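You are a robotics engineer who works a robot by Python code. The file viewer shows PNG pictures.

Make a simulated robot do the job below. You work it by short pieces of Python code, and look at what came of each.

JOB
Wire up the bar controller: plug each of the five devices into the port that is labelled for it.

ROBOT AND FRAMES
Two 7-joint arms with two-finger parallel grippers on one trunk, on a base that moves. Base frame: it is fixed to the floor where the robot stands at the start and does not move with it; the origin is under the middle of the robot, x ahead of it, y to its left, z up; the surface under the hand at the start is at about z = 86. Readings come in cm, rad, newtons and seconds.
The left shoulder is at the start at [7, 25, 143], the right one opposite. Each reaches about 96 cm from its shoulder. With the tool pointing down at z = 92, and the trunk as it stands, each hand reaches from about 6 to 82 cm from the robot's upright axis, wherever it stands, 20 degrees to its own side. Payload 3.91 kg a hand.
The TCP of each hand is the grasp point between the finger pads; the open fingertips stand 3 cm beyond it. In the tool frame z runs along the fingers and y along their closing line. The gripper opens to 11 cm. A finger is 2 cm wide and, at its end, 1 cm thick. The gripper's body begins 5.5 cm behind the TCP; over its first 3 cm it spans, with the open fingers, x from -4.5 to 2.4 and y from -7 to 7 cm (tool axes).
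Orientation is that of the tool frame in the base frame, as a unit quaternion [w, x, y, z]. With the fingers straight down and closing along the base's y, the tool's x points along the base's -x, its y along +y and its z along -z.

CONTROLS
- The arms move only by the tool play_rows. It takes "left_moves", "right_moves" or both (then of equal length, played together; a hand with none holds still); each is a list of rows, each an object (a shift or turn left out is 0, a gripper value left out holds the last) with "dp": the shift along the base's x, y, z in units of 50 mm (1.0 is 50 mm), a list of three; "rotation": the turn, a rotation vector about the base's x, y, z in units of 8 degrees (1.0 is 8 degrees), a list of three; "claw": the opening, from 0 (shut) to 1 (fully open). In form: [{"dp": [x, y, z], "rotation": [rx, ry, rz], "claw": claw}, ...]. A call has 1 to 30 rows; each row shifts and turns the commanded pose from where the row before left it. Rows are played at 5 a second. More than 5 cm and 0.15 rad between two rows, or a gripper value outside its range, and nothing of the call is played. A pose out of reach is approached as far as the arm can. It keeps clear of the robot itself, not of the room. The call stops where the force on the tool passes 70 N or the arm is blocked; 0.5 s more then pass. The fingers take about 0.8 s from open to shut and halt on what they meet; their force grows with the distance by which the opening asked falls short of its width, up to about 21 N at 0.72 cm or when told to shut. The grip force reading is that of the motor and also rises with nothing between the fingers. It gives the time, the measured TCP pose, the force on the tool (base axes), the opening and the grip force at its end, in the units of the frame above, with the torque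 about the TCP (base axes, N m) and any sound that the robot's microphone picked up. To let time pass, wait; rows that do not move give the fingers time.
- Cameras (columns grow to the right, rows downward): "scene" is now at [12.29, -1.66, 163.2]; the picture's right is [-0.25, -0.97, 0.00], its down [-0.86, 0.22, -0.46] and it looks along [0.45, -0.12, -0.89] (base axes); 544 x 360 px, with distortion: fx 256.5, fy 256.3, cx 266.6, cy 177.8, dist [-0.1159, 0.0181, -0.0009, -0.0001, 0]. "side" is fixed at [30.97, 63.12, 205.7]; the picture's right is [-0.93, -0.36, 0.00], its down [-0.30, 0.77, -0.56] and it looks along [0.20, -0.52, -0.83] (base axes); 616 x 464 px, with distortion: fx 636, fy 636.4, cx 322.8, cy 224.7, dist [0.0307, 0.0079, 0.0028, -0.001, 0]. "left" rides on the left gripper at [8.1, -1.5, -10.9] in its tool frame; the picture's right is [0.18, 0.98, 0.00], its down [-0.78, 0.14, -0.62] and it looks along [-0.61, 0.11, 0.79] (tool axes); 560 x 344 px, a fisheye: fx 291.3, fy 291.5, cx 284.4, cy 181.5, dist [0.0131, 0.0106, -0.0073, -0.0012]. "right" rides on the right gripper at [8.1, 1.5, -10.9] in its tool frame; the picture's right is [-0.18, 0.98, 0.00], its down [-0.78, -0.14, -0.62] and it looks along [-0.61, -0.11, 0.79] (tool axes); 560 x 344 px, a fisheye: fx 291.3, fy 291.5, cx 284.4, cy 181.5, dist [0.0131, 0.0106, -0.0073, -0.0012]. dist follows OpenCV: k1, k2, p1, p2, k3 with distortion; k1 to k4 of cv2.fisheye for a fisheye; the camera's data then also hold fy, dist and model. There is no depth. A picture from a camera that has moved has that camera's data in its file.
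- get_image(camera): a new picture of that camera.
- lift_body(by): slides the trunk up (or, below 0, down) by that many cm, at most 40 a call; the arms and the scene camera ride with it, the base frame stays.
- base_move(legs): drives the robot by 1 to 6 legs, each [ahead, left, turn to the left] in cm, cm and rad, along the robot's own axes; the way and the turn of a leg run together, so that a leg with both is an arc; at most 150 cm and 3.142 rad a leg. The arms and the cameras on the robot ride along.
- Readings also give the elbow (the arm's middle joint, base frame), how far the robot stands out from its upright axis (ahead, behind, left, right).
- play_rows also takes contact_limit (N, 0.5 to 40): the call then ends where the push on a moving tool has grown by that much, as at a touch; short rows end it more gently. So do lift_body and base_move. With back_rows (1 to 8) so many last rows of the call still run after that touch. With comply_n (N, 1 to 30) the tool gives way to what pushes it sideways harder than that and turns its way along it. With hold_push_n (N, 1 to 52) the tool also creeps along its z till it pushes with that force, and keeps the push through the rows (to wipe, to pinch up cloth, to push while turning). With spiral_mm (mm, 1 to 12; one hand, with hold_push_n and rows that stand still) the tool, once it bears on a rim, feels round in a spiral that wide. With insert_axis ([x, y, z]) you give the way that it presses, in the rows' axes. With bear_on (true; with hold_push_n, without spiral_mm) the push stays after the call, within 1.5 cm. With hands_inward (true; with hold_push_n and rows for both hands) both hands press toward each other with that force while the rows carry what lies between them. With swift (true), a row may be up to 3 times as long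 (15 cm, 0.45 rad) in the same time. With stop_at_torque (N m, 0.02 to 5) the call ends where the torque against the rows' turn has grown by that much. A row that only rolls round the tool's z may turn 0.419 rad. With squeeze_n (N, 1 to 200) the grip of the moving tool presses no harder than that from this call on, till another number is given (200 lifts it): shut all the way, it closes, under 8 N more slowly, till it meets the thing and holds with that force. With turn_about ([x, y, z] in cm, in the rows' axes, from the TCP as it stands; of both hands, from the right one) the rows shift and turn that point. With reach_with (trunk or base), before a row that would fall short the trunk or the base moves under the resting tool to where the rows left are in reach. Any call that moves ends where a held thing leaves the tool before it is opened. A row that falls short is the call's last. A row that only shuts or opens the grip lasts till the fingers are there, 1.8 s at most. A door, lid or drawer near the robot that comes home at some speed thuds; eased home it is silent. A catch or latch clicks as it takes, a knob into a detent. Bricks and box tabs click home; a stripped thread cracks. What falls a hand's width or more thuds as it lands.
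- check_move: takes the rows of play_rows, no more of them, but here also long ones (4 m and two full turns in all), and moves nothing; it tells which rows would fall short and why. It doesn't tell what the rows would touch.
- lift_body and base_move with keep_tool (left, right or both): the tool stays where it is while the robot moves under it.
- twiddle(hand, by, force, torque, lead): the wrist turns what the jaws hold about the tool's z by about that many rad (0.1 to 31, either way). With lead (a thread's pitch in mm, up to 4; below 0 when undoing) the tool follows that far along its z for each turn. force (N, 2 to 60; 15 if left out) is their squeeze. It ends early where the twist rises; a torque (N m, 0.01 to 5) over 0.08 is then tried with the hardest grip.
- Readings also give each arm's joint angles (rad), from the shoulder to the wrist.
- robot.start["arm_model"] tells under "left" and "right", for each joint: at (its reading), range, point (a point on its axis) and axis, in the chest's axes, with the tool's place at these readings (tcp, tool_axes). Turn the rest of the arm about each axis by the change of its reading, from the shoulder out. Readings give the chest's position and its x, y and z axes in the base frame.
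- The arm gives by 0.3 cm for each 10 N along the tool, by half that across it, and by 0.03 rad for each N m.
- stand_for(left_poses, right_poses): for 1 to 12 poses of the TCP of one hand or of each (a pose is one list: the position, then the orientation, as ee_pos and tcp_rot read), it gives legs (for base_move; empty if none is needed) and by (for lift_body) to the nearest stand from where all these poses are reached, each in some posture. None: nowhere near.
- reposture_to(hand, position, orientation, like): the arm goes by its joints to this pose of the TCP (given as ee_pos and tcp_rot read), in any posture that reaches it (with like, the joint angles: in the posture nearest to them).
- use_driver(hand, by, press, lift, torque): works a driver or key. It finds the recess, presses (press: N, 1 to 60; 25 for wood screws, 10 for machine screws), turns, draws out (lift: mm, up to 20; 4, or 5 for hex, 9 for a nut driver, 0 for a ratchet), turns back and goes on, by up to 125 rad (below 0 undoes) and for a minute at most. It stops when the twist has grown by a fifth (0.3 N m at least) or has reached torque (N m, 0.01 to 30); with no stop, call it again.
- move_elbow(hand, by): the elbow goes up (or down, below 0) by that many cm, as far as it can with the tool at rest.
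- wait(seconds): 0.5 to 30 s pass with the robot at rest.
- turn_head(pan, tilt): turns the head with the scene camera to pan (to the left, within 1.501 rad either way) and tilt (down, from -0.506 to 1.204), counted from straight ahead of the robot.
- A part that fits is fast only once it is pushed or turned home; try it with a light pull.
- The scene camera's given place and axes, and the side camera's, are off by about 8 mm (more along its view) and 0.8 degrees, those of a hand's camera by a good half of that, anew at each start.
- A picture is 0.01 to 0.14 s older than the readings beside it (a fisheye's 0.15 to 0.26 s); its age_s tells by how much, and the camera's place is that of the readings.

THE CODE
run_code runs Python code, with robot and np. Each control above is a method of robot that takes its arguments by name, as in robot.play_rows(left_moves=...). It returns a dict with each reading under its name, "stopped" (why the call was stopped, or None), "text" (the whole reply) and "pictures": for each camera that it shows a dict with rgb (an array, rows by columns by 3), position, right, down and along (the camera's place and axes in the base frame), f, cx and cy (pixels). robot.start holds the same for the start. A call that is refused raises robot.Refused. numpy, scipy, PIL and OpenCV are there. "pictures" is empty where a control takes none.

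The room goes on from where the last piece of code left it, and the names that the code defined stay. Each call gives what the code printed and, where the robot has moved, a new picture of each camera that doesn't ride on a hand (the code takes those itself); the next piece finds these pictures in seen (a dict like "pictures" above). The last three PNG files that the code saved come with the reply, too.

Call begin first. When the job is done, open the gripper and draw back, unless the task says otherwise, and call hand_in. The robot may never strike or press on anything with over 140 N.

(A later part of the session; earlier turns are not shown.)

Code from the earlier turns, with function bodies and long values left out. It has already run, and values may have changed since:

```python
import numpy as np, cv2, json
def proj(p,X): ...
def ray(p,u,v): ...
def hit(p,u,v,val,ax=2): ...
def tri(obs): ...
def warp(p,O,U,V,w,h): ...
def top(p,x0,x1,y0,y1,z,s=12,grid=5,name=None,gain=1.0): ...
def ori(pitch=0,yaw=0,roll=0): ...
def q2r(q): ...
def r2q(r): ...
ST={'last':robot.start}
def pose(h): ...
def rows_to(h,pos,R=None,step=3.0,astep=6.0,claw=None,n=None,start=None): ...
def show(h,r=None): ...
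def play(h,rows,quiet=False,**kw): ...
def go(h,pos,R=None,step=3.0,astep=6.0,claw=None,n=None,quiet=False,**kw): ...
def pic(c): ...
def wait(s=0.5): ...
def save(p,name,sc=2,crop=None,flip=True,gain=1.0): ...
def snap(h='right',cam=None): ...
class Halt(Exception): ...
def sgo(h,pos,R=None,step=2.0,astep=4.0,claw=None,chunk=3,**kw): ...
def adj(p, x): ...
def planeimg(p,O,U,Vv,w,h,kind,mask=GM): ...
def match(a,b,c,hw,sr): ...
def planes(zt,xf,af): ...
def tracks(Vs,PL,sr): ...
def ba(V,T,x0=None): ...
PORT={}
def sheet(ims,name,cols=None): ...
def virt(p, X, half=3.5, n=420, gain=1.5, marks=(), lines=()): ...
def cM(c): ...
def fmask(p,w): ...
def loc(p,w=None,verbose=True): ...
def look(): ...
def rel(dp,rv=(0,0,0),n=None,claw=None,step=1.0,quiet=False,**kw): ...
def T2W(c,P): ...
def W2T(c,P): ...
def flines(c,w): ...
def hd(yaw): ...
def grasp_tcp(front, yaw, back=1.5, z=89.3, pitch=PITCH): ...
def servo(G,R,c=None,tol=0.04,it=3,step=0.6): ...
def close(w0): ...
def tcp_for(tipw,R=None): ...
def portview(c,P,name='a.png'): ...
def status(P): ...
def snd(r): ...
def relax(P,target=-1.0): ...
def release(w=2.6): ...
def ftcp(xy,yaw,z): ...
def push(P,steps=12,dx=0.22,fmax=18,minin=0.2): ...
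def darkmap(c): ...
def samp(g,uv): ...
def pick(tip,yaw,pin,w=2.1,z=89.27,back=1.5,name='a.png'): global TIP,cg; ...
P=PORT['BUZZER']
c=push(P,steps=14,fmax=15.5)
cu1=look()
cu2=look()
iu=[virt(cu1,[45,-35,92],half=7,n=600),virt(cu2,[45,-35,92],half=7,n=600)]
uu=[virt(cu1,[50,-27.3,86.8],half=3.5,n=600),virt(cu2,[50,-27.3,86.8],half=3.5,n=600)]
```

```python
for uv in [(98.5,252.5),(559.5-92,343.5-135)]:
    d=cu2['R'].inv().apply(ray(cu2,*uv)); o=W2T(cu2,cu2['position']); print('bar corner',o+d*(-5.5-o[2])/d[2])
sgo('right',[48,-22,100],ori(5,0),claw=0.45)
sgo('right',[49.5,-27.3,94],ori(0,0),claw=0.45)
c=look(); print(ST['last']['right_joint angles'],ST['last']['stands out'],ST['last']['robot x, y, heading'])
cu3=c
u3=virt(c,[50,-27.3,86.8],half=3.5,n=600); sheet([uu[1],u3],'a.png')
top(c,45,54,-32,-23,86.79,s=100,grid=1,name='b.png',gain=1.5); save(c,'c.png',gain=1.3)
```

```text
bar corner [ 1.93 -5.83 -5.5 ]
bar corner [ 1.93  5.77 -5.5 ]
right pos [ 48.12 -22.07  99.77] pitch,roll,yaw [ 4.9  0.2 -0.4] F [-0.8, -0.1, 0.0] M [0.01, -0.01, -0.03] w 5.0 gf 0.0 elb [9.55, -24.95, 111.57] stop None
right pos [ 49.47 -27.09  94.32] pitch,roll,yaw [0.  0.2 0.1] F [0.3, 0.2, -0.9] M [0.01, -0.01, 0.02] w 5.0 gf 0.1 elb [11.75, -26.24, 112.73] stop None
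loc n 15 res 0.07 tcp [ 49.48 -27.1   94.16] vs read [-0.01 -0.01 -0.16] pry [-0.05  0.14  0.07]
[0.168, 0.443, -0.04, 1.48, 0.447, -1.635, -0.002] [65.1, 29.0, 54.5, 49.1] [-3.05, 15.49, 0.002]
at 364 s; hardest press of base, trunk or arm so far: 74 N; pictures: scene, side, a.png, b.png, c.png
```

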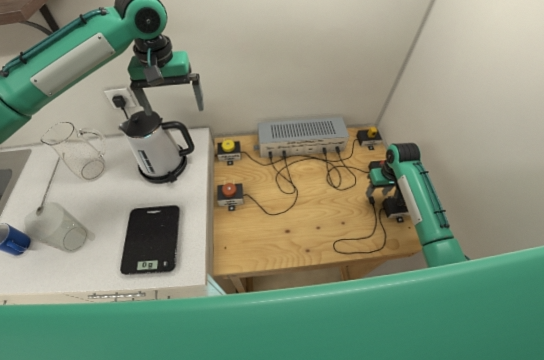

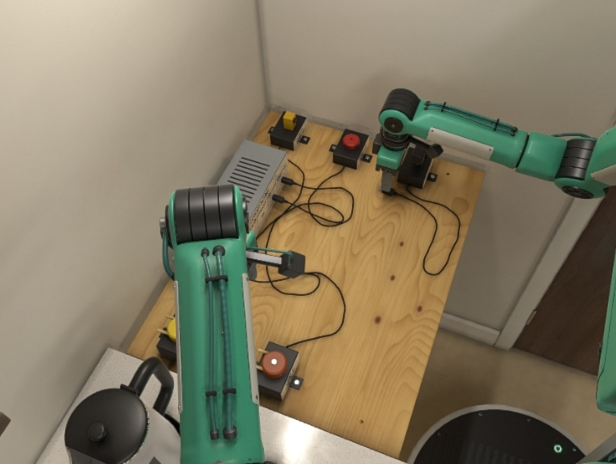

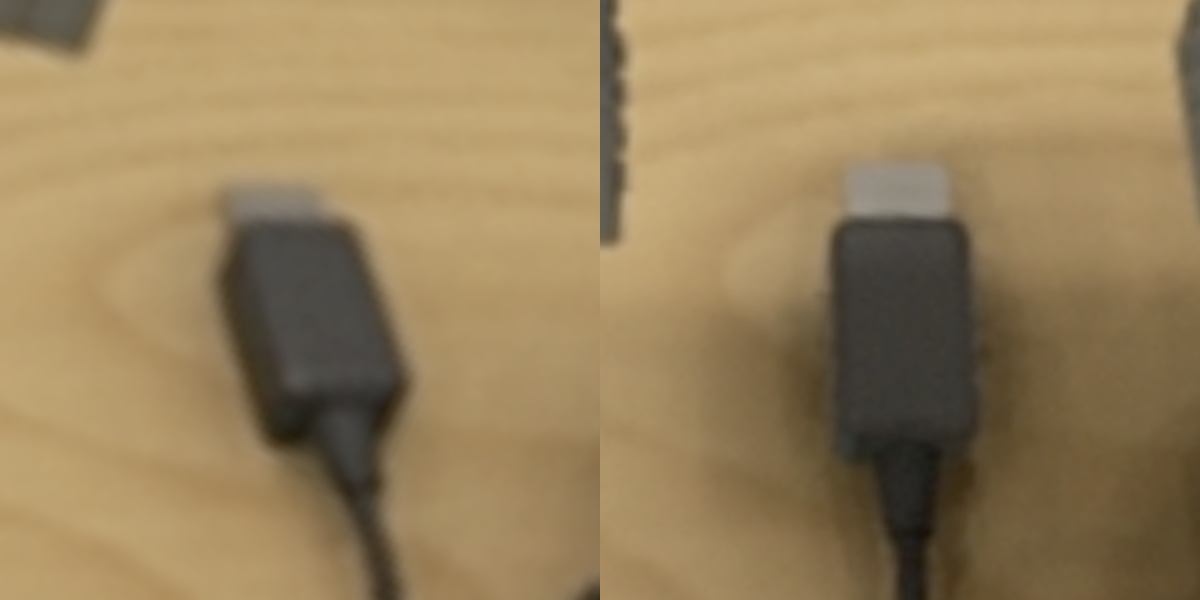

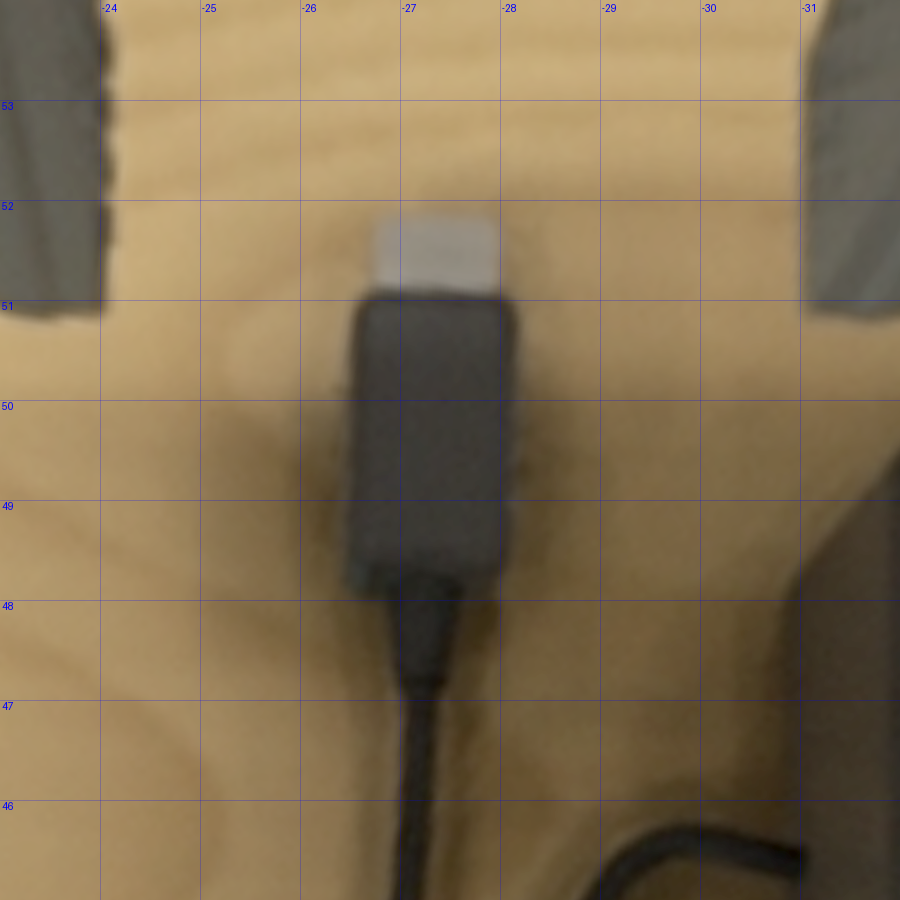

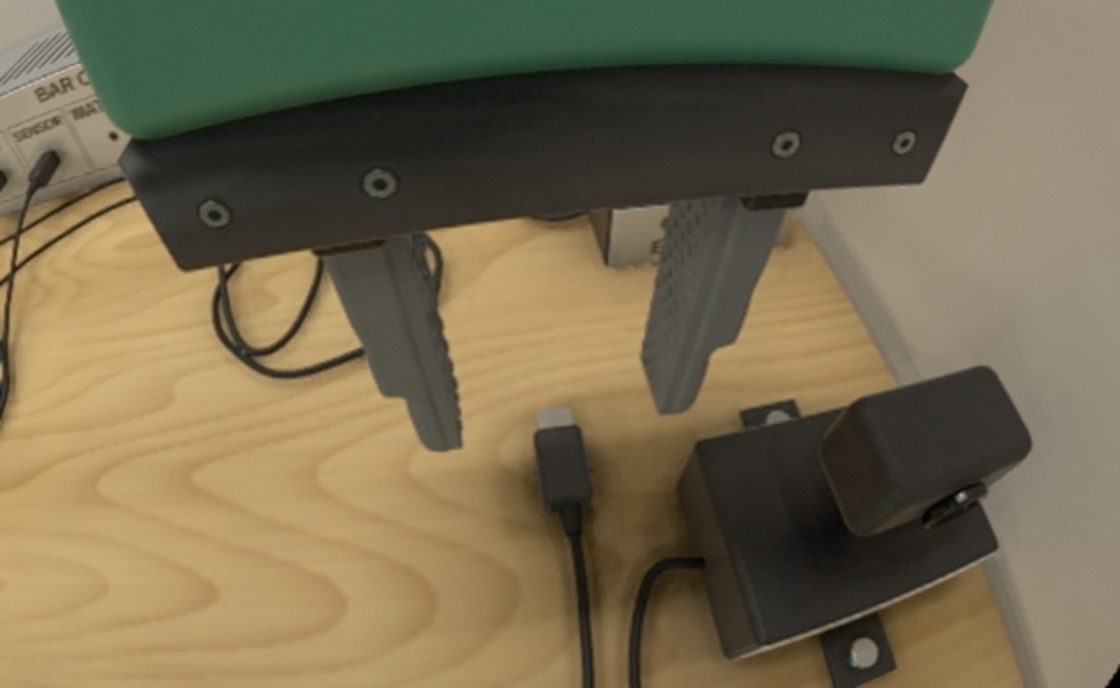

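```python
print(tri([uu[1].back(273,186),u3.back(297,163)]),tri([uu[1].back(360,488),u3.back(311,537),uu[0].back(408,508)]))
tip=np.array([51.72,-27.36,86.79]); yaw=-1.9; PU=2
G=grasp_tcp(tip-hd(yaw)*1.02,yaw,back=1.45,z=89.2,pitch=PU); R=ori(PU,yaw); print(G)
sgo('right',G+[0,0,3.3],R,claw=2.7/11); rel([0,0,0],n=3,quiet=True)
c=servo(G+[0,0,1.9],R,it=2,tol=0.08)
r=rel(G-c['tcp'],step=0.25,contact_limit=4); c=look()
mid=tip-hd(yaw)*2.1+[0,0,.3]
virt(c,mid,half=3.5,n=600,marks=[tip]).save('a.png'); save(c,'b.png',gain=1.3)
```

```text
(array([ 51.71, -27.39,  86.97]), [array([0.2, 0.1]), array([-0.3, -0.2])]) (array([ 47.15, -27.19,  86.87]), [array([-0.4,  0.1]), array([0.5, 0.4]), array([-0. , -0.2])])
[ 49.15 -27.27  89.2 ]
right pos [ 49.17 -27.46  92.32] pitch,roll,yaw [ 1.8 -0.2 -1.7] F [0.2, 0.8, -0.4] M [-0.01, 0.02, 0.01] w 2.72 gf 0.0 elb [11.09, -26.14, 112.17] stop None
loc n 16 res 0.08 tcp [ 49.11 -27.33  92.38] vs read [-0.06  0.14  0.04] pry [ 1.88 -0.33 -1.77]
loc n 14 res 0.06 tcp [ 49.11 -27.4   91.03] vs read [ 0.05  0.09 -0.08] pry [ 1.86 -0.35 -1.76]
loc n 14 res 0.08 tcp [ 49.15 -27.27  91.  ] vs read [ 0.06 -0.    0.05] pry [ 2.01  0.22 -2.04]
right pos [ 49.11 -27.25  89.03] pitch,roll,yaw [ 2.1  0.3 -1.9] F [0.6, 0.1, 0.7] M [0.03, 0.02, 0.0] w 2.72 gf 0.1 elb [11.42, -25.41, 112.14] stop None
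loc n 12 res 0.13 tcp [ 49.14 -27.34  89.15] vs read [ 0.04 -0.07  0.13] pry [ 1.97  0.22 -2.03]
at 372 s; hardest press of base, trunk or arm so far: 74 N; pictures: scene, side, a.png, b.png
```

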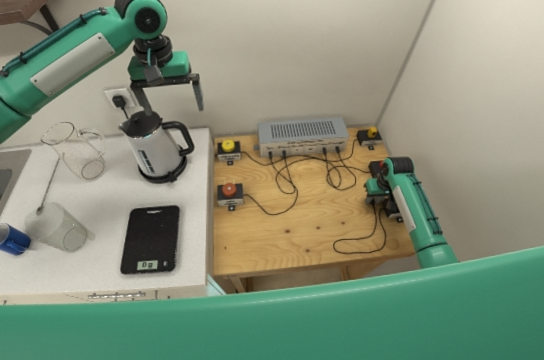

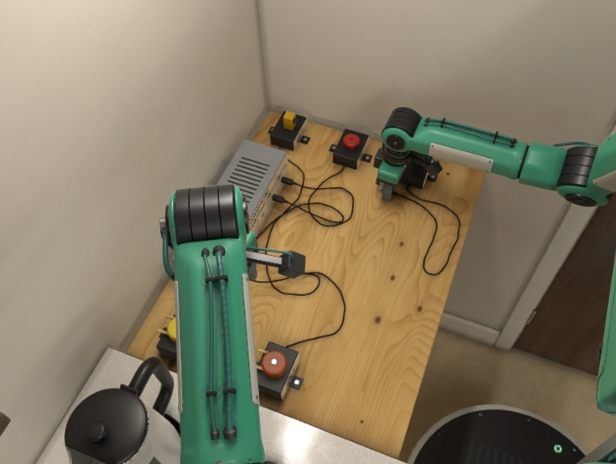

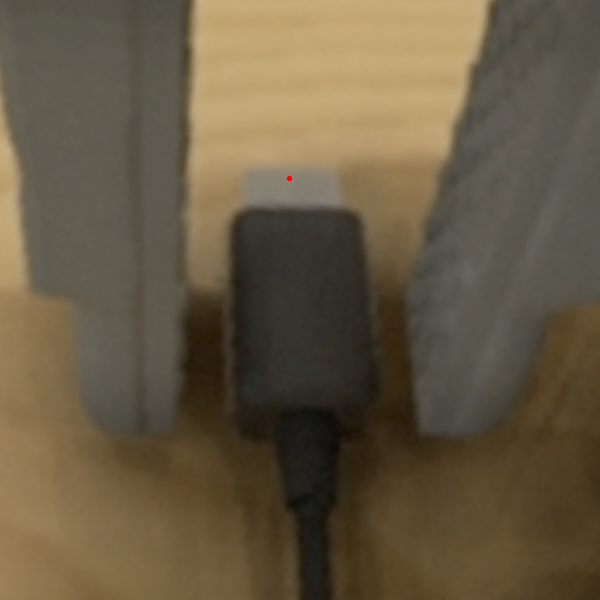

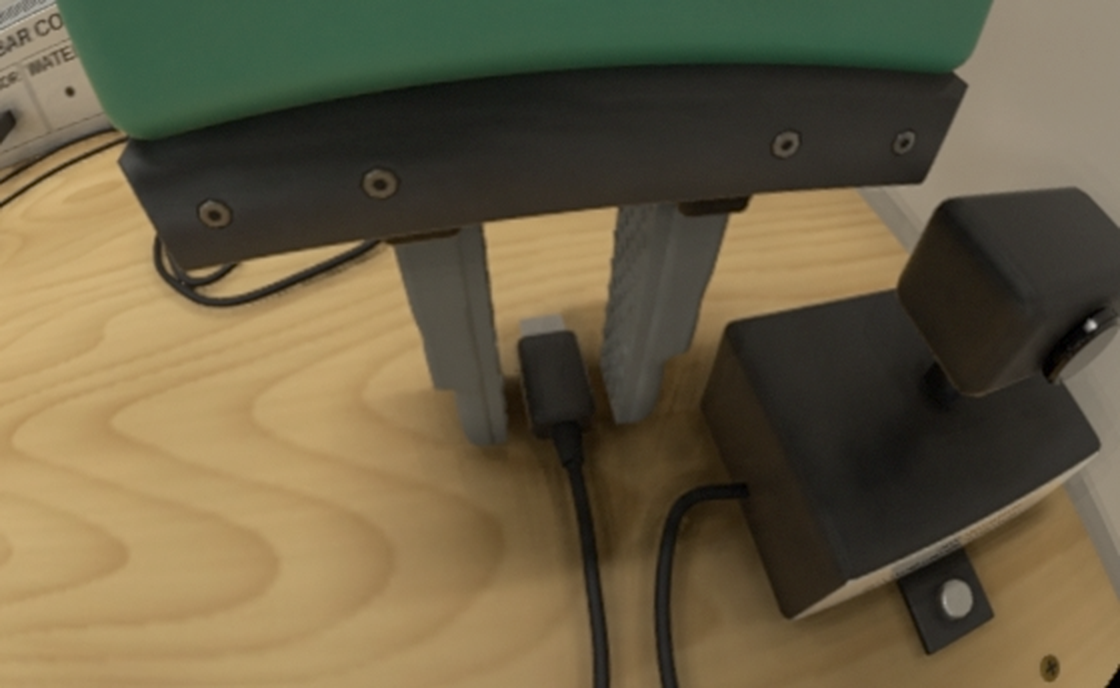

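```python
close(2.7); cg=look(); tip=np.array([51.72,-27.39,86.77]); TIP=W2T(cg,tip); print(TIP); TIP[1]=0.05
i1=virt(cg,mid,half=3,n=500,marks=[T2W(cg,TIP)])
rel([0.8,1,4.5],contact_limit=6); c=look()
i2=virt(c,T2W(c,W2T(cg,mid)),half=3,n=500,marks=[T2W(c,TIP)]); sheet([i1,i2],'a.png')
P=PORT['CAMERA']; RI=ori(2,0)
sgo('right',tcp_for([58,-12,92]),RI,step=1.5)
sgo('right',tcp_for(P+[-3.0,0,0.6]),RI,step=1.2)
c=look(); print('tip',T2W(c,TIP)-P)
sheet([virt(c,P+[-1.5,0,0],half=3.5,n=600,marks=[T2W(c,TIP)]),virt(c,P,half=1.3,n=600,gain=2.2)],'b.png'); save(c,'c.png',gain=1.3)
```

```text
right pos [ 49.1  -27.25  89.02] pitch,roll,yaw [ 2.1  0.3 -1.9] F [-0.6, -0.6, 0.6] M [-0.03, 0.03, 0.01] w 1.6 gf 20.2 elb [11.16, -25.17, 112.28] stop None
loc n 12 res 0.12 tcp [ 49.15 -27.32  89.14] vs read [ 0.05 -0.07  0.12] pry [ 2.    0.3  -2.01]
[-2.49  0.01  2.46]
right pos [ 50.1  -26.25  93.77] pitch,roll,yaw [ 2.3  0.3 -2.2] F [0.0, -0.4, 0.5] M [0.01, -0.01, -0.02] w 1.59 gf 19.5 elb [12.05, -25.51, 112.04] stop None
loc n 14 res 0.11 tcp [ 50.04 -26.35  93.69] vs read [-0.08 -0.07 -0.07] pry [ 2.12  0.18 -2.04]
right pos [ 55.31 -12.1   94.36] pitch,roll,yaw [ 2.3 -0.3 -0. ] F [-0.3, -0.2, -0.4] M [0.02, 0.01, -0.01] w 1.59 gf 20.0 elb [17.76, -17.71, 111.61] stop None
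right pos [67.65 -8.65 92.34] pitch,roll,yaw [1.7 0.2 0. ] F [0.5, -0.8, -0.8] M [-0.01, 0.01, 0.03] w 1.59 gf 20.6 elb [30.08, -12.78, 117.87] stop None
loc n 23 res 0.05 tcp [67.69 -8.66 92.4 ] vs read [-0.03  0.04  0.02] pry [ 1.73  0.23 -0.07]
tip [-3.01  0.04  0.47]
at 385 s; hardest press of base, trunk or arm so far: 74 N; pictures: scene, side, a.png, b.png, c.png
```

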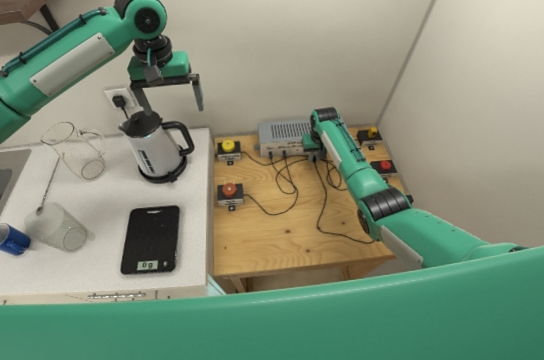

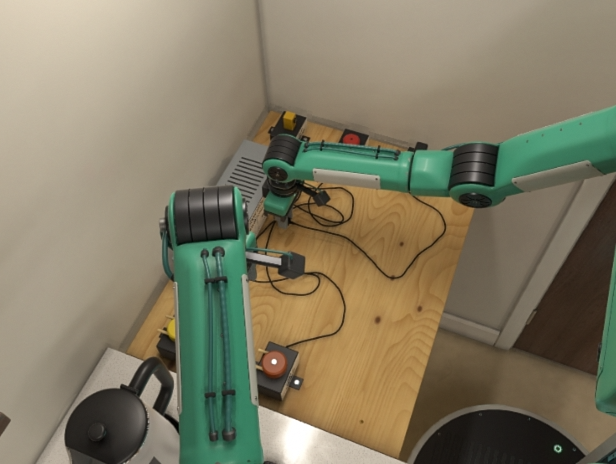

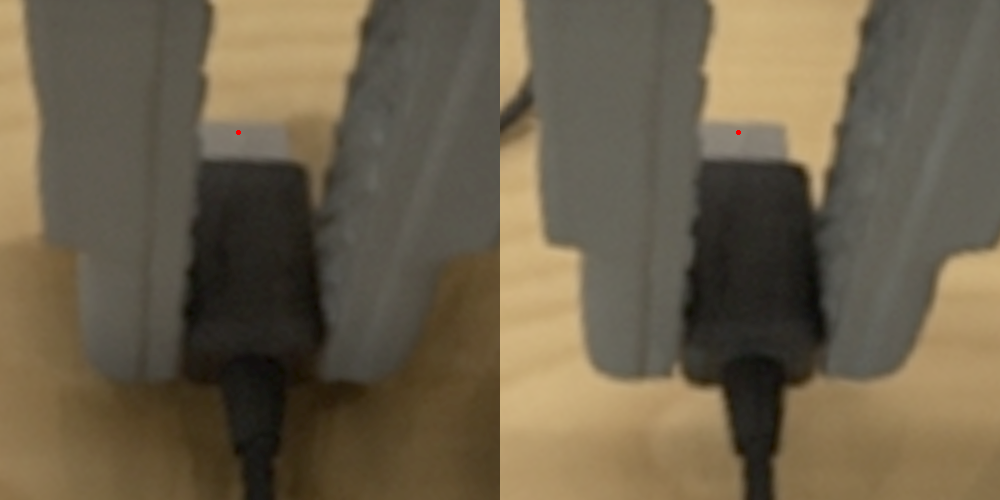

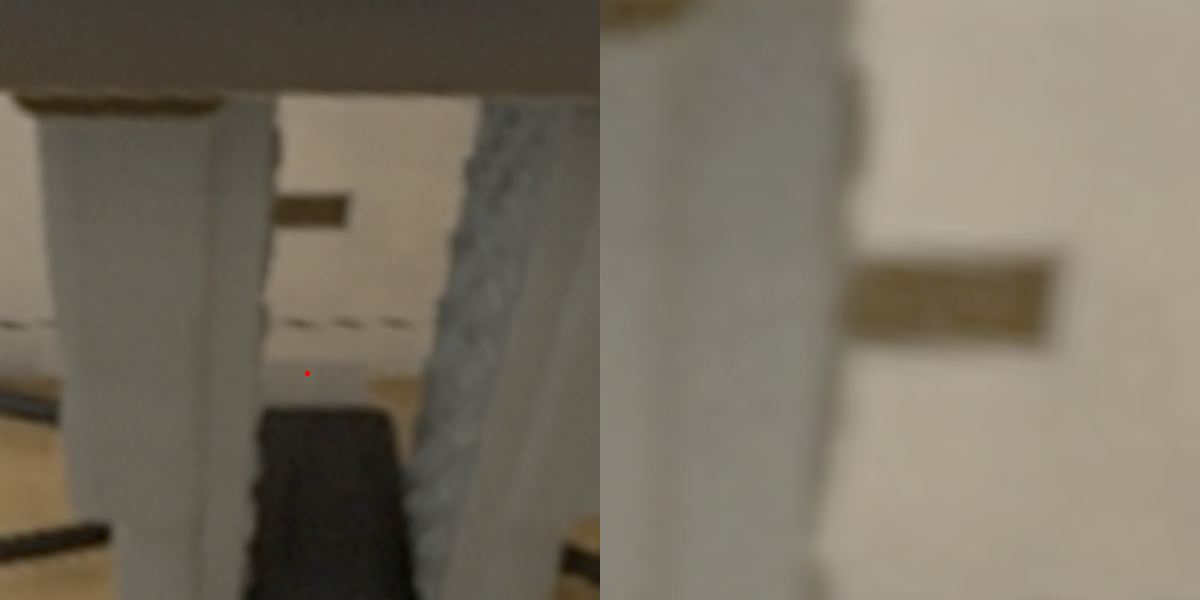

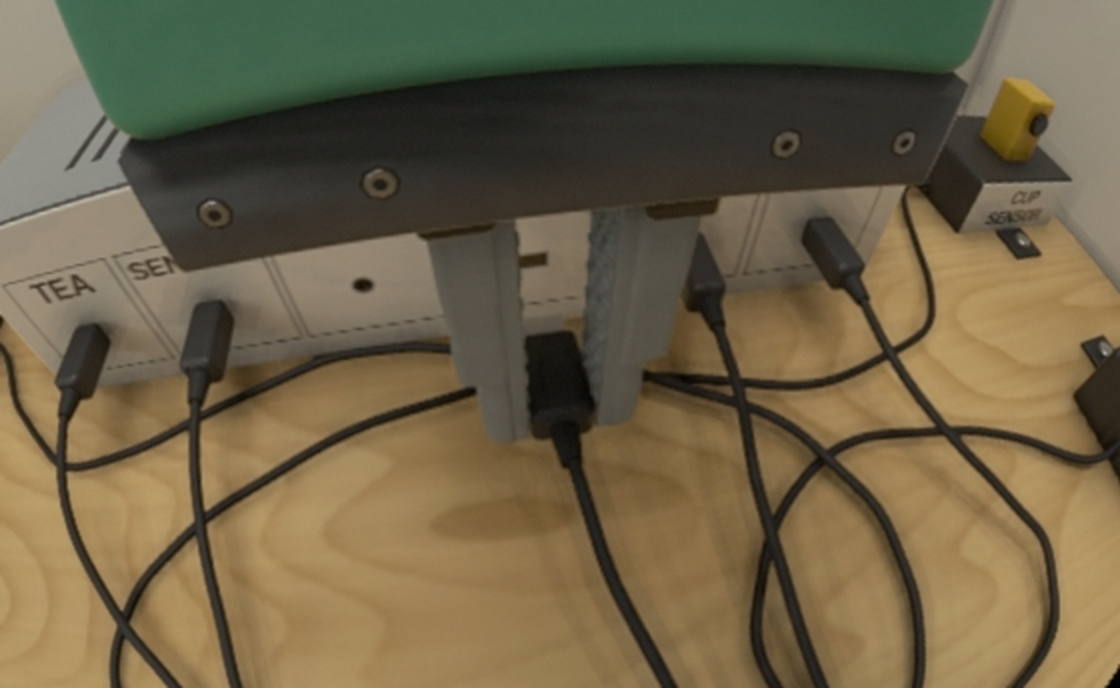

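```python
RI=ori(2,0.04,0.15)
c=servo(tcp_for(P+[-0.6,-0.02,0.05]),RI,c,it=2)
for i in range(3):
    d=P+[-0.25,-0.02,0.02]-T2W(c,TIP)
    if np.abs(d[1:]).max()<0.03 and abs(d[0])<0.1: break
    rel(d*[1,.7,.7],n=3,quiet=True); c=status(P)
portview(c,P)
```

```text
loc n 17 res 0.05 tcp [70.04 -8.83 92.12] vs read [-0.07 -0.02 -0.07] pry [ 2.11  0.17 -0.09]
loc n 18 res 0.05 tcp [69.96 -8.68 92.  ] vs read [-0.1  -0.13 -0.03] pry [ 2.09  0.17 -0.09]
tip-port [-0.25 -0.04 -0.02] F [0.4, -0.1, 0.2] M [-0.01, -0.02, 0.02] w 1.59 {}
tip-port [-0.18  0.01 -0.04] F [0.6, 0.7, -0.1] M [-0.02, -0.01, 0.01] w 1.59 {}
tip-port [-0.17  0.05  0.03] F [0.1, 0.4, -0.4] M [0.01, 0.0, 0.01] w 1.59 {}
at 393 s; hardest press of base, trunk or arm so far: 74 N; pictures: scene, side, a.png
```

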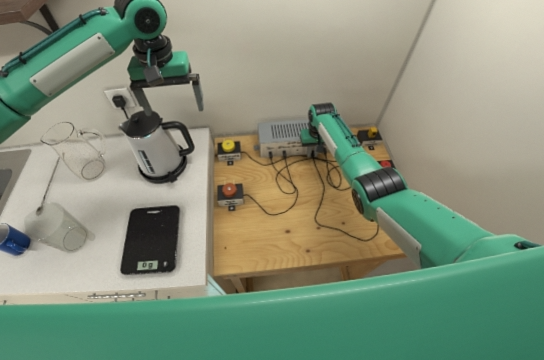

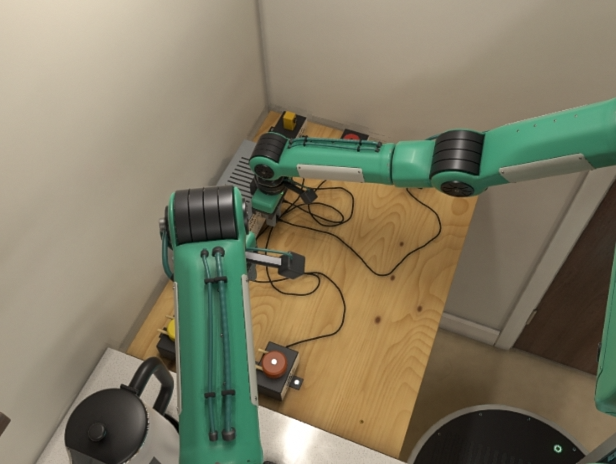

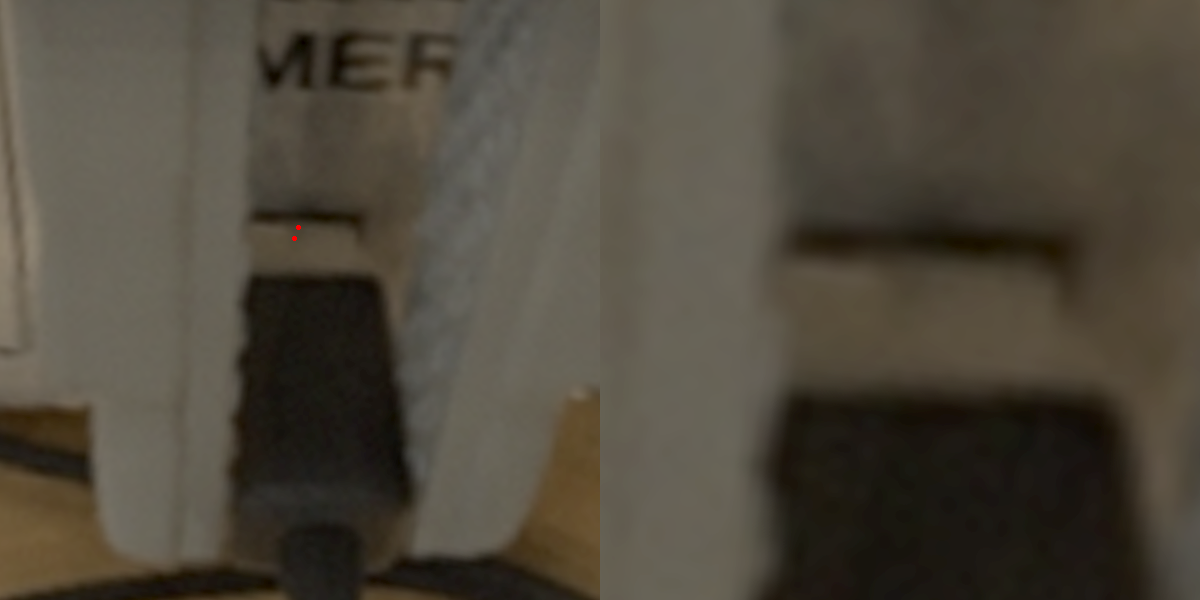

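```python
rel([0.08,-0.04,0],n=2,quiet=True); c=status(P)
c=push(P,steps=12,dx=0.2,fmax=16); portview(c,P)
```

```text
tip-port [-0.2  -0.04 -0.01] F [-0.2, -0.4, 0.2] M [0.0, 0.01, 0.03] w 1.59 {}
tip-port [-0.12  0.04 -0.06] F [0.1, 0.1, 0.2] M [0.04, 0.03, 0.02] w 1.59 {}
tip-port [ 0.12 -0.06 -0.02] F [-3.6, 0.1, -0.8] M [0.01, 0.1, 0.02] w 1.59 {}
tip-port [ 0.16 -0.05 -0.02] F [-4.4, 0.6, -1.6] M [0.0, 0.18, 0.03] w 1.59 {}
tip-port [ 0.29 -0.03 -0.02] F [-9.1, -0.4, 1.2] M [0.01, 0.19, 0.0] w 1.59 {}
tip-port [ 0.43 -0.02 -0.02] F [-12.5, 0.9, 2.7] M [0.05, 0.25, 0.02] w 1.59 {}
  >> heard: snap
tip-port [ 0.81 -0.03 -0.02] F [-11.2, 1.7, 3.4] M [-0.01, 0.19, 0.03] w 1.59 {}
tip-port [ 0.83 -0.02 -0.05] F [-16.1, -0.8, 4.9] M [-0.01, 0.24, -0.08] w 1.61 {}
at 405 s; hardest press of base, trunk or arm so far: 74 N; pictures: scene, side, a.png
```

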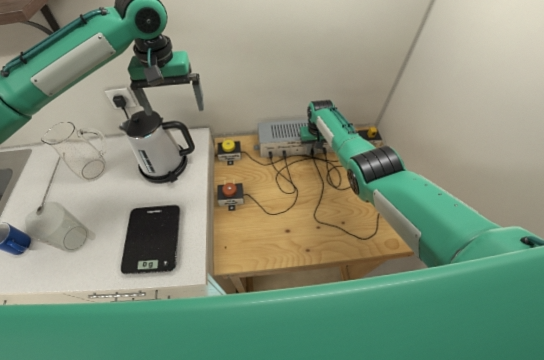

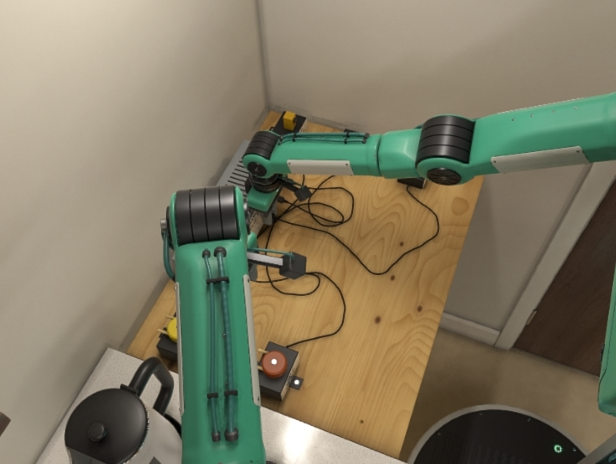

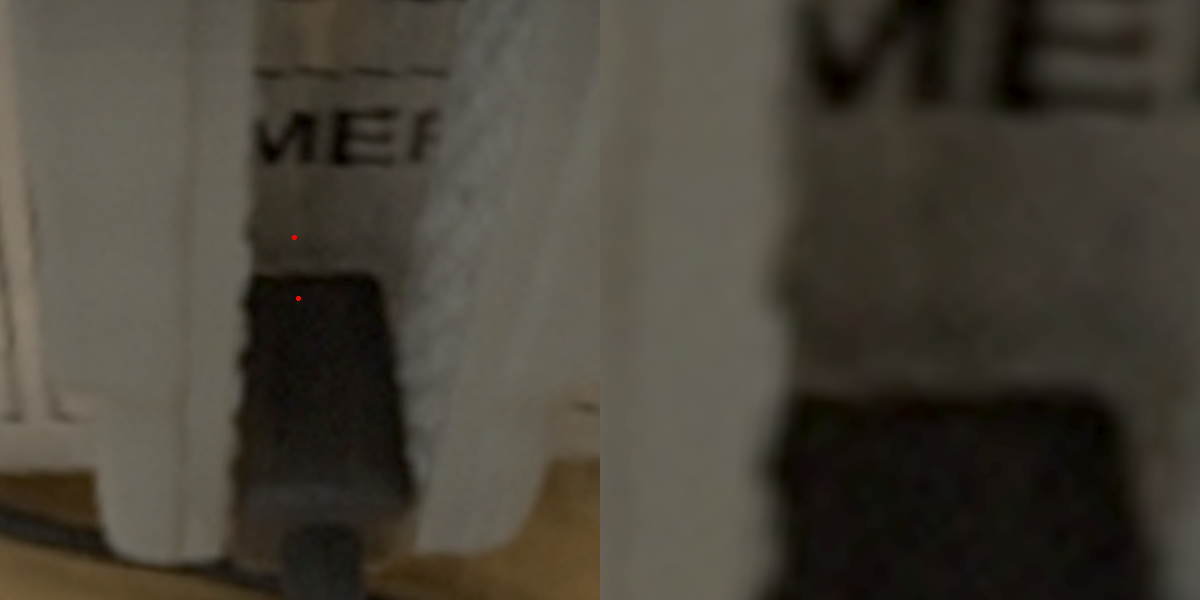

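```python
r=rel([0.15,0,0],n=3,contact_limit=8,quiet=True); snd(r); status(P)
relax(P)
r=rel([-0.15,0,0],n=3,quiet=True); snd(r); status(P)
rel([0.1,0,0],n=2,quiet=True); status(P)
release(2.9)
rel([-1.0,0,4.5],step=0.7)
sgo('right',[63,-6,99],ori(15,0),claw=1)
cf1=look(); save(cf1,'a.png',gain=1.3)
sgo('right',[69,-6,99.5],ori(3,-35),claw=1)
cf2=look(); save(cf2,'b.png',gain=1.3)
```

```text
tip-port [ 0.85 -0.02 -0.09] F [-18.3, -1.0, 5.1] M [-0.05, 0.36, -0.04] w 1.58 {}
tip-port [ 0.85 -0.02 -0.08] F [-10.2, -0.1, 2.4] M [-0.03, 0.21, -0.04] w 1.58 {}
tip-port [ 0.85 -0.01 -0.08] F [-2.4, -1.2, 0.4] M [-0.05, 0.13, -0.08] w 1.58 {}
tip-port [ 0.85 -0.01 -0.08] F [2.8, -1.6, -1.8] M [-0.03, 0.0, -0.05] w 1.58 {}
tip-port [ 0.85 -0.01 -0.08] F [1.8, -1.8, 0.1] M [-0.04, -0.02, -0.07] w 1.58 {}
right pos [71.33 -8.6  91.93] pitch,roll,yaw [1.7 0.5 0.1] F [-0.4, 0.3, 0.7] M [-0.01, -0.01, 0.02] w 2.87 gf 0.0 elb [35.31, -10.95, 122.96] stop None
right pos [70.4  -8.56 96.49] pitch,roll,yaw [1.7 0.5 0.1] F [-0.4, 0.1, -0.1] M [0.02, -0.02, 0.01] w 2.87 gf 0.0 elb [32.51, -12.36, 120.06] stop None
right pos [62.93 -6.28 98.89] pitch,roll,yaw [14.9 -0.3 -0.2] F [1.3, 0.2, 0.6] M [0.0, -0.01, 0.01] w 10.95 gf 0.0 elb [21.65, -14.53, 112.33] stop None
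loc n 52 res 0.04 tcp [62.8  -6.16 99.11] vs read [-0.1   0.07  0.18] pry [14.94 -0.38 -0.18]
right pos [69.06 -5.81 99.52] pitch,roll,yaw [  3.2  -0.1 -34.9] F [-0.7, -0.5, -0.7] M [0.01, -0.02, 0.0] w 10.95 gf 0.2 elb [30.59, -8.82, 118.26] stop None
loc n 34 res 0.07 tcp [69.06 -5.87 99.49] vs read [-0.12 -0.11 -0.02] pry [  3.21   0.02 -34.85]
at 423 s; hardest press of base, trunk or arm so far: 74 N; pictures: scene, side, a.png, b.png
```

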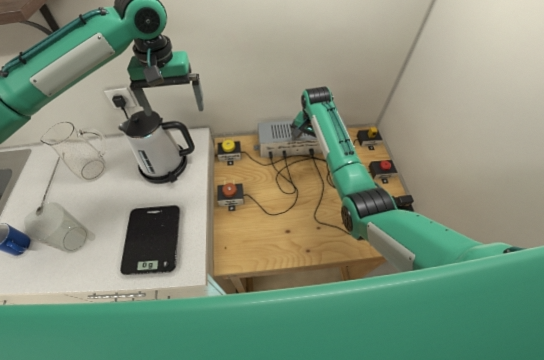

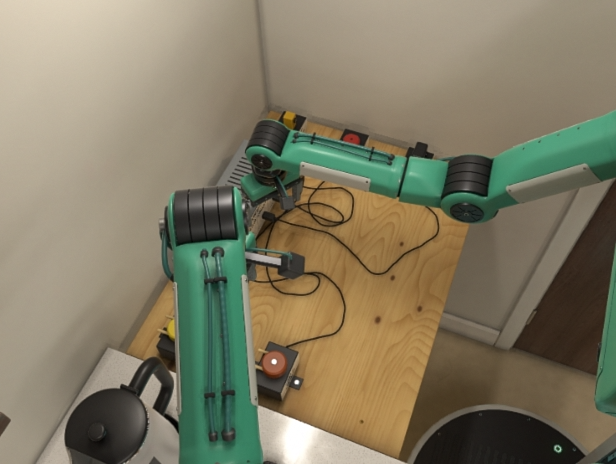

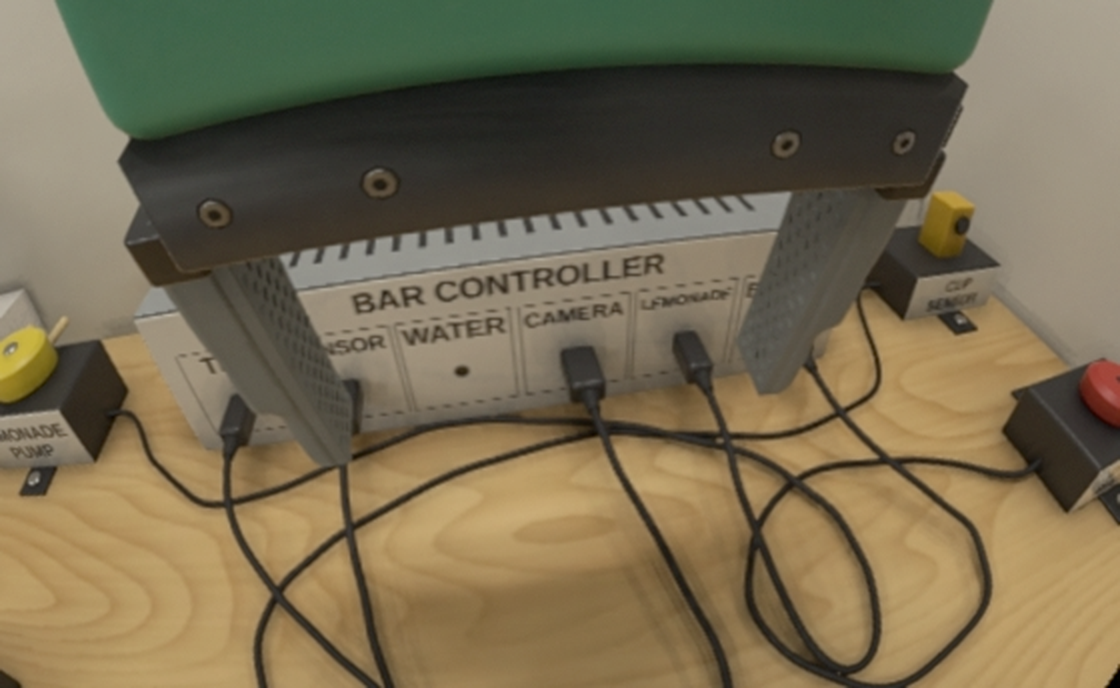

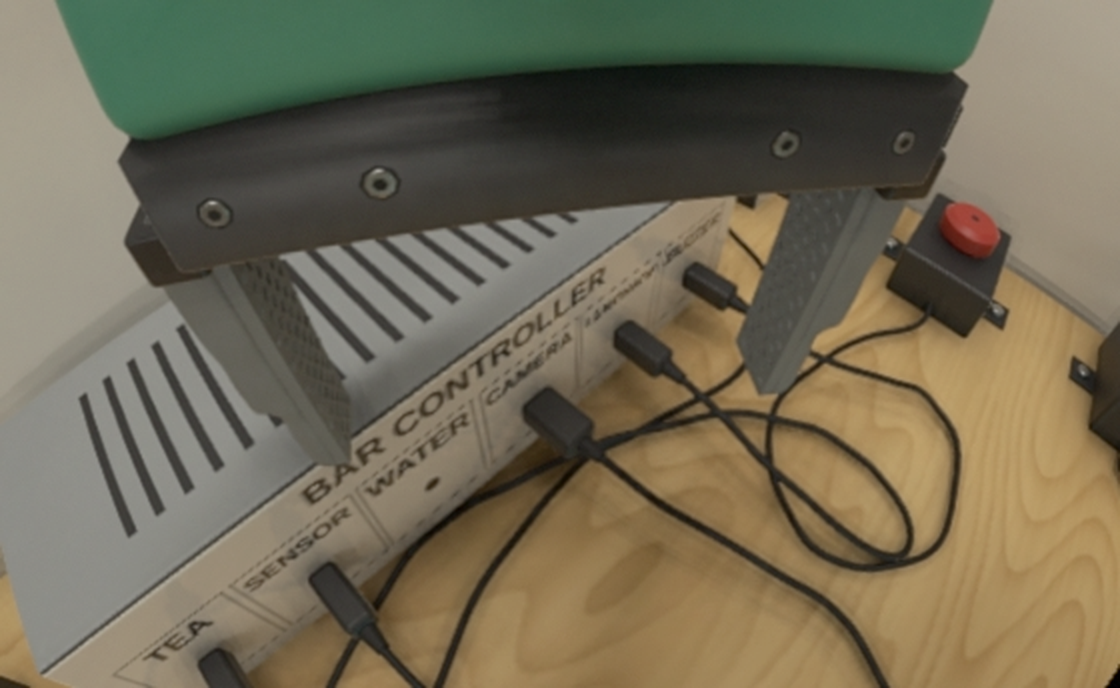

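```python
sgo('right',[72,-6,103],ori(0,0),claw=1); cf3=look()
sgo('right',[72,2,103],ori(0,0),claw=1); cf4=look()
sgo('right',[72,-14,103],ori(0,0),claw=1); cf5=look()
sheet([top(k,68,75,-23,11,90.2,s=36,grid=1,gain=1.4) for k in(cf4,cf3,cf5)],'a.png',1)
sgo('right',[60,-6,107],ori(15,0))
sgo('right',[46,-8,112],ori(20,0))
wait(3); cf6=pic('right'); save(cf6,'b.png',gain=1.3)
p=pic('scene'); top(p,28,88,-44,32,86.3,s=13,grid=0,name='c.png')
```

```text
right pos [ 71.71  -6.16 103.02] pitch,roll,yaw [-0.2 -0.  -0.1] F [0.1, -0.2, -0.1] M [0.01, -0.02, -0.01] w 10.95 gf 0.1 elb [34.39, -10.99, 122.33] stop None
loc n 28 res 0.09 tcp [ 71.79  -6.2  103.03] vs read [ 0.07 -0.02  0.01] pry [-0.2   0.09 -0.18]
right pos [ 71.98   2.19 102.87] pitch,roll,yaw [ 0.1 -0.1  0.3] F [0.1, -0.2, 0.3] M [-0.01, 0.05, 0.01] w 10.95 gf 0.0 elb [35.36, -6.05, 123.24] stop None
loc n 24 res 0.09 tcp [ 72.05   2.16 103.03] vs read [0.02 0.01 0.13] pry [ 0.27 -0.15  0.22]
right pos [ 72.07 -14.15 103.07] pitch,roll,yaw [ 0.1  0.2 -0.1] F [0.0, -0.4, -0.7] M [-0.03, 0.02, 0.01] w 10.95 gf 0.1 elb [34.63, -14.73, 122.73] stop None
loc n 31 res 0.07 tcp [ 72.15 -14.27 103.13] vs read [ 0.11 -0.13  0.09] pry [ 0.06  0.19 -0.09]
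right pos [ 59.83  -6.1  106.81] pitch,roll,yaw [14.9  0.  -0.2] F [0.6, 0.6, -0.6] M [0.01, 0.03, 0.01] w 10.95 gf 0.1 elb [20.93, -14.32, 112.12] stop None
right pos [ 46.11  -7.83 112.22] pitch,roll,yaw [19.9 -0.3  0.2] F [0.1, 0.1, 0.9] M [0.02, -0.03, 0.0] w 10.95 gf 0.0 elb [10.07, -17.32, 109.21] stop None
at 441 s; hardest press of base, trunk or arm so far: 74 N; pictures: scene, side, a.png, b.png, c.png
```

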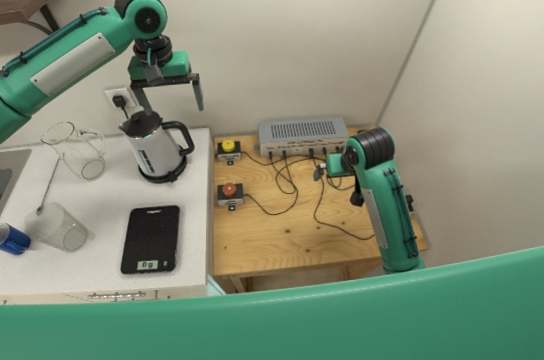

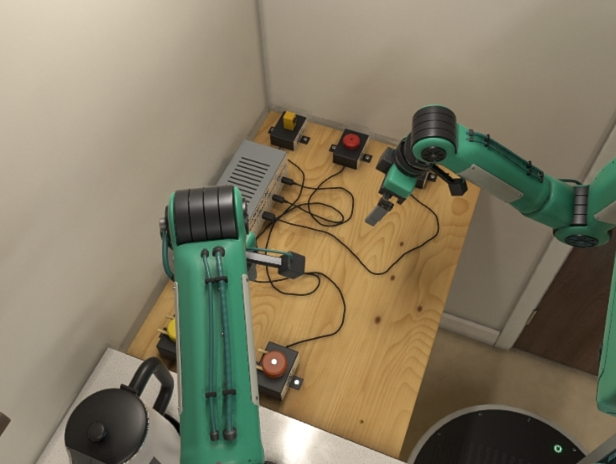

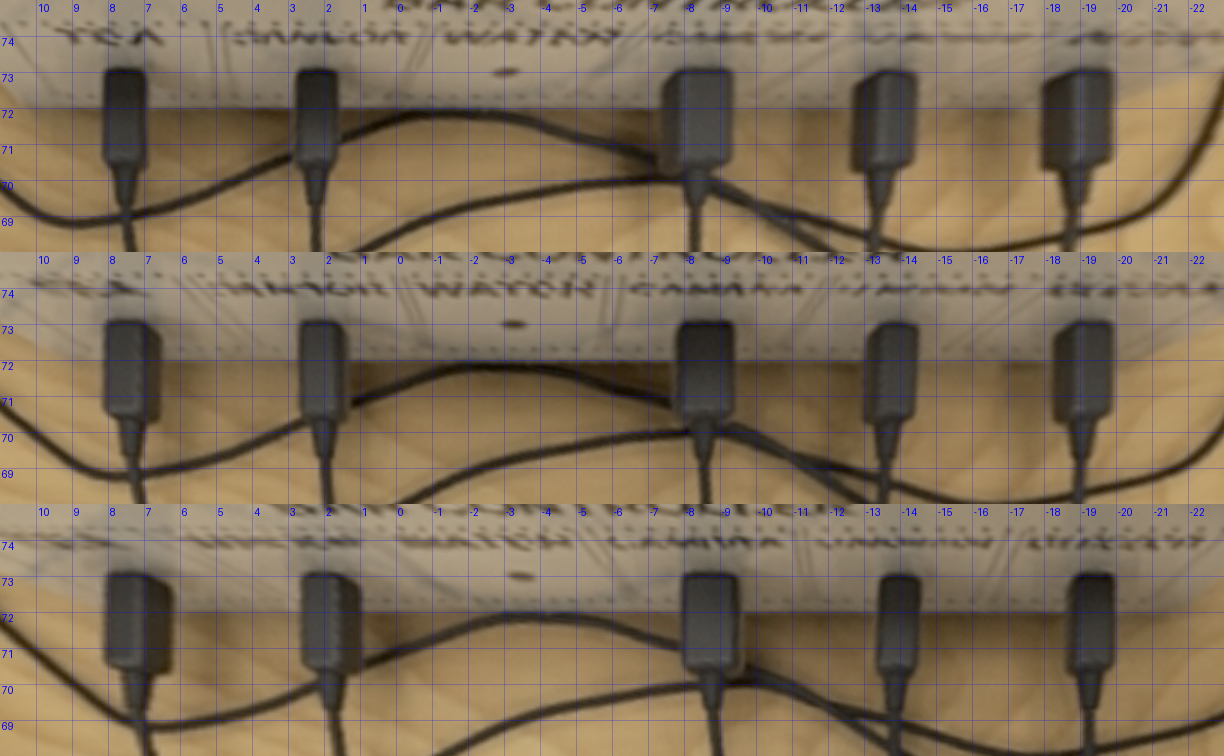

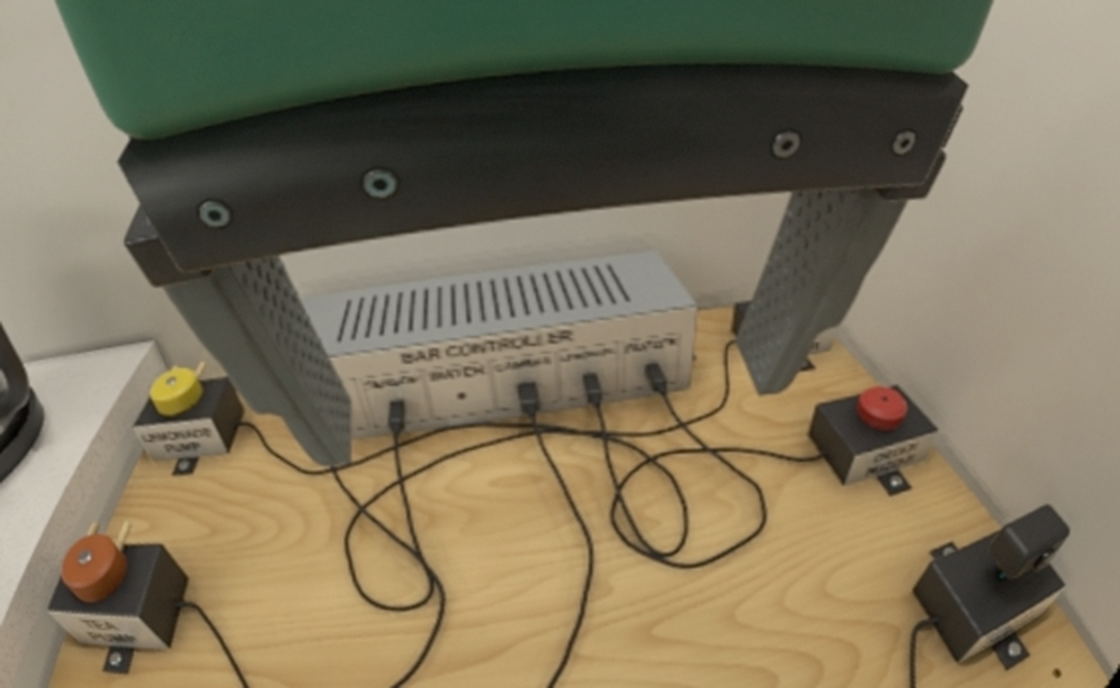

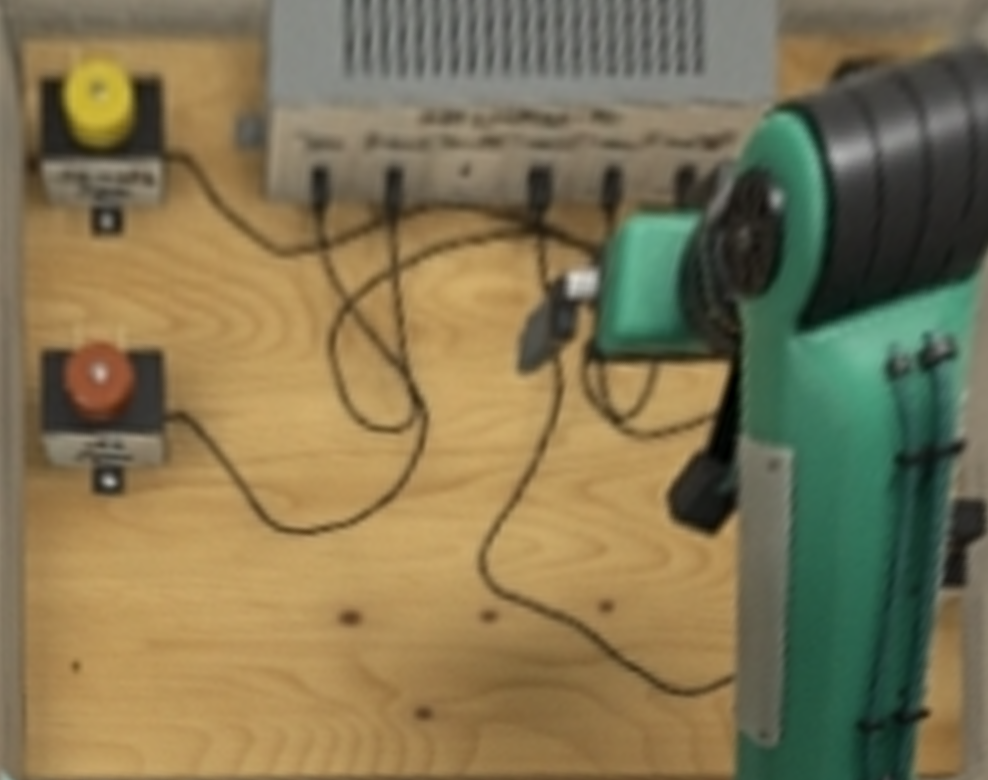

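Request:
hand_in()

```text
Handed in.
```

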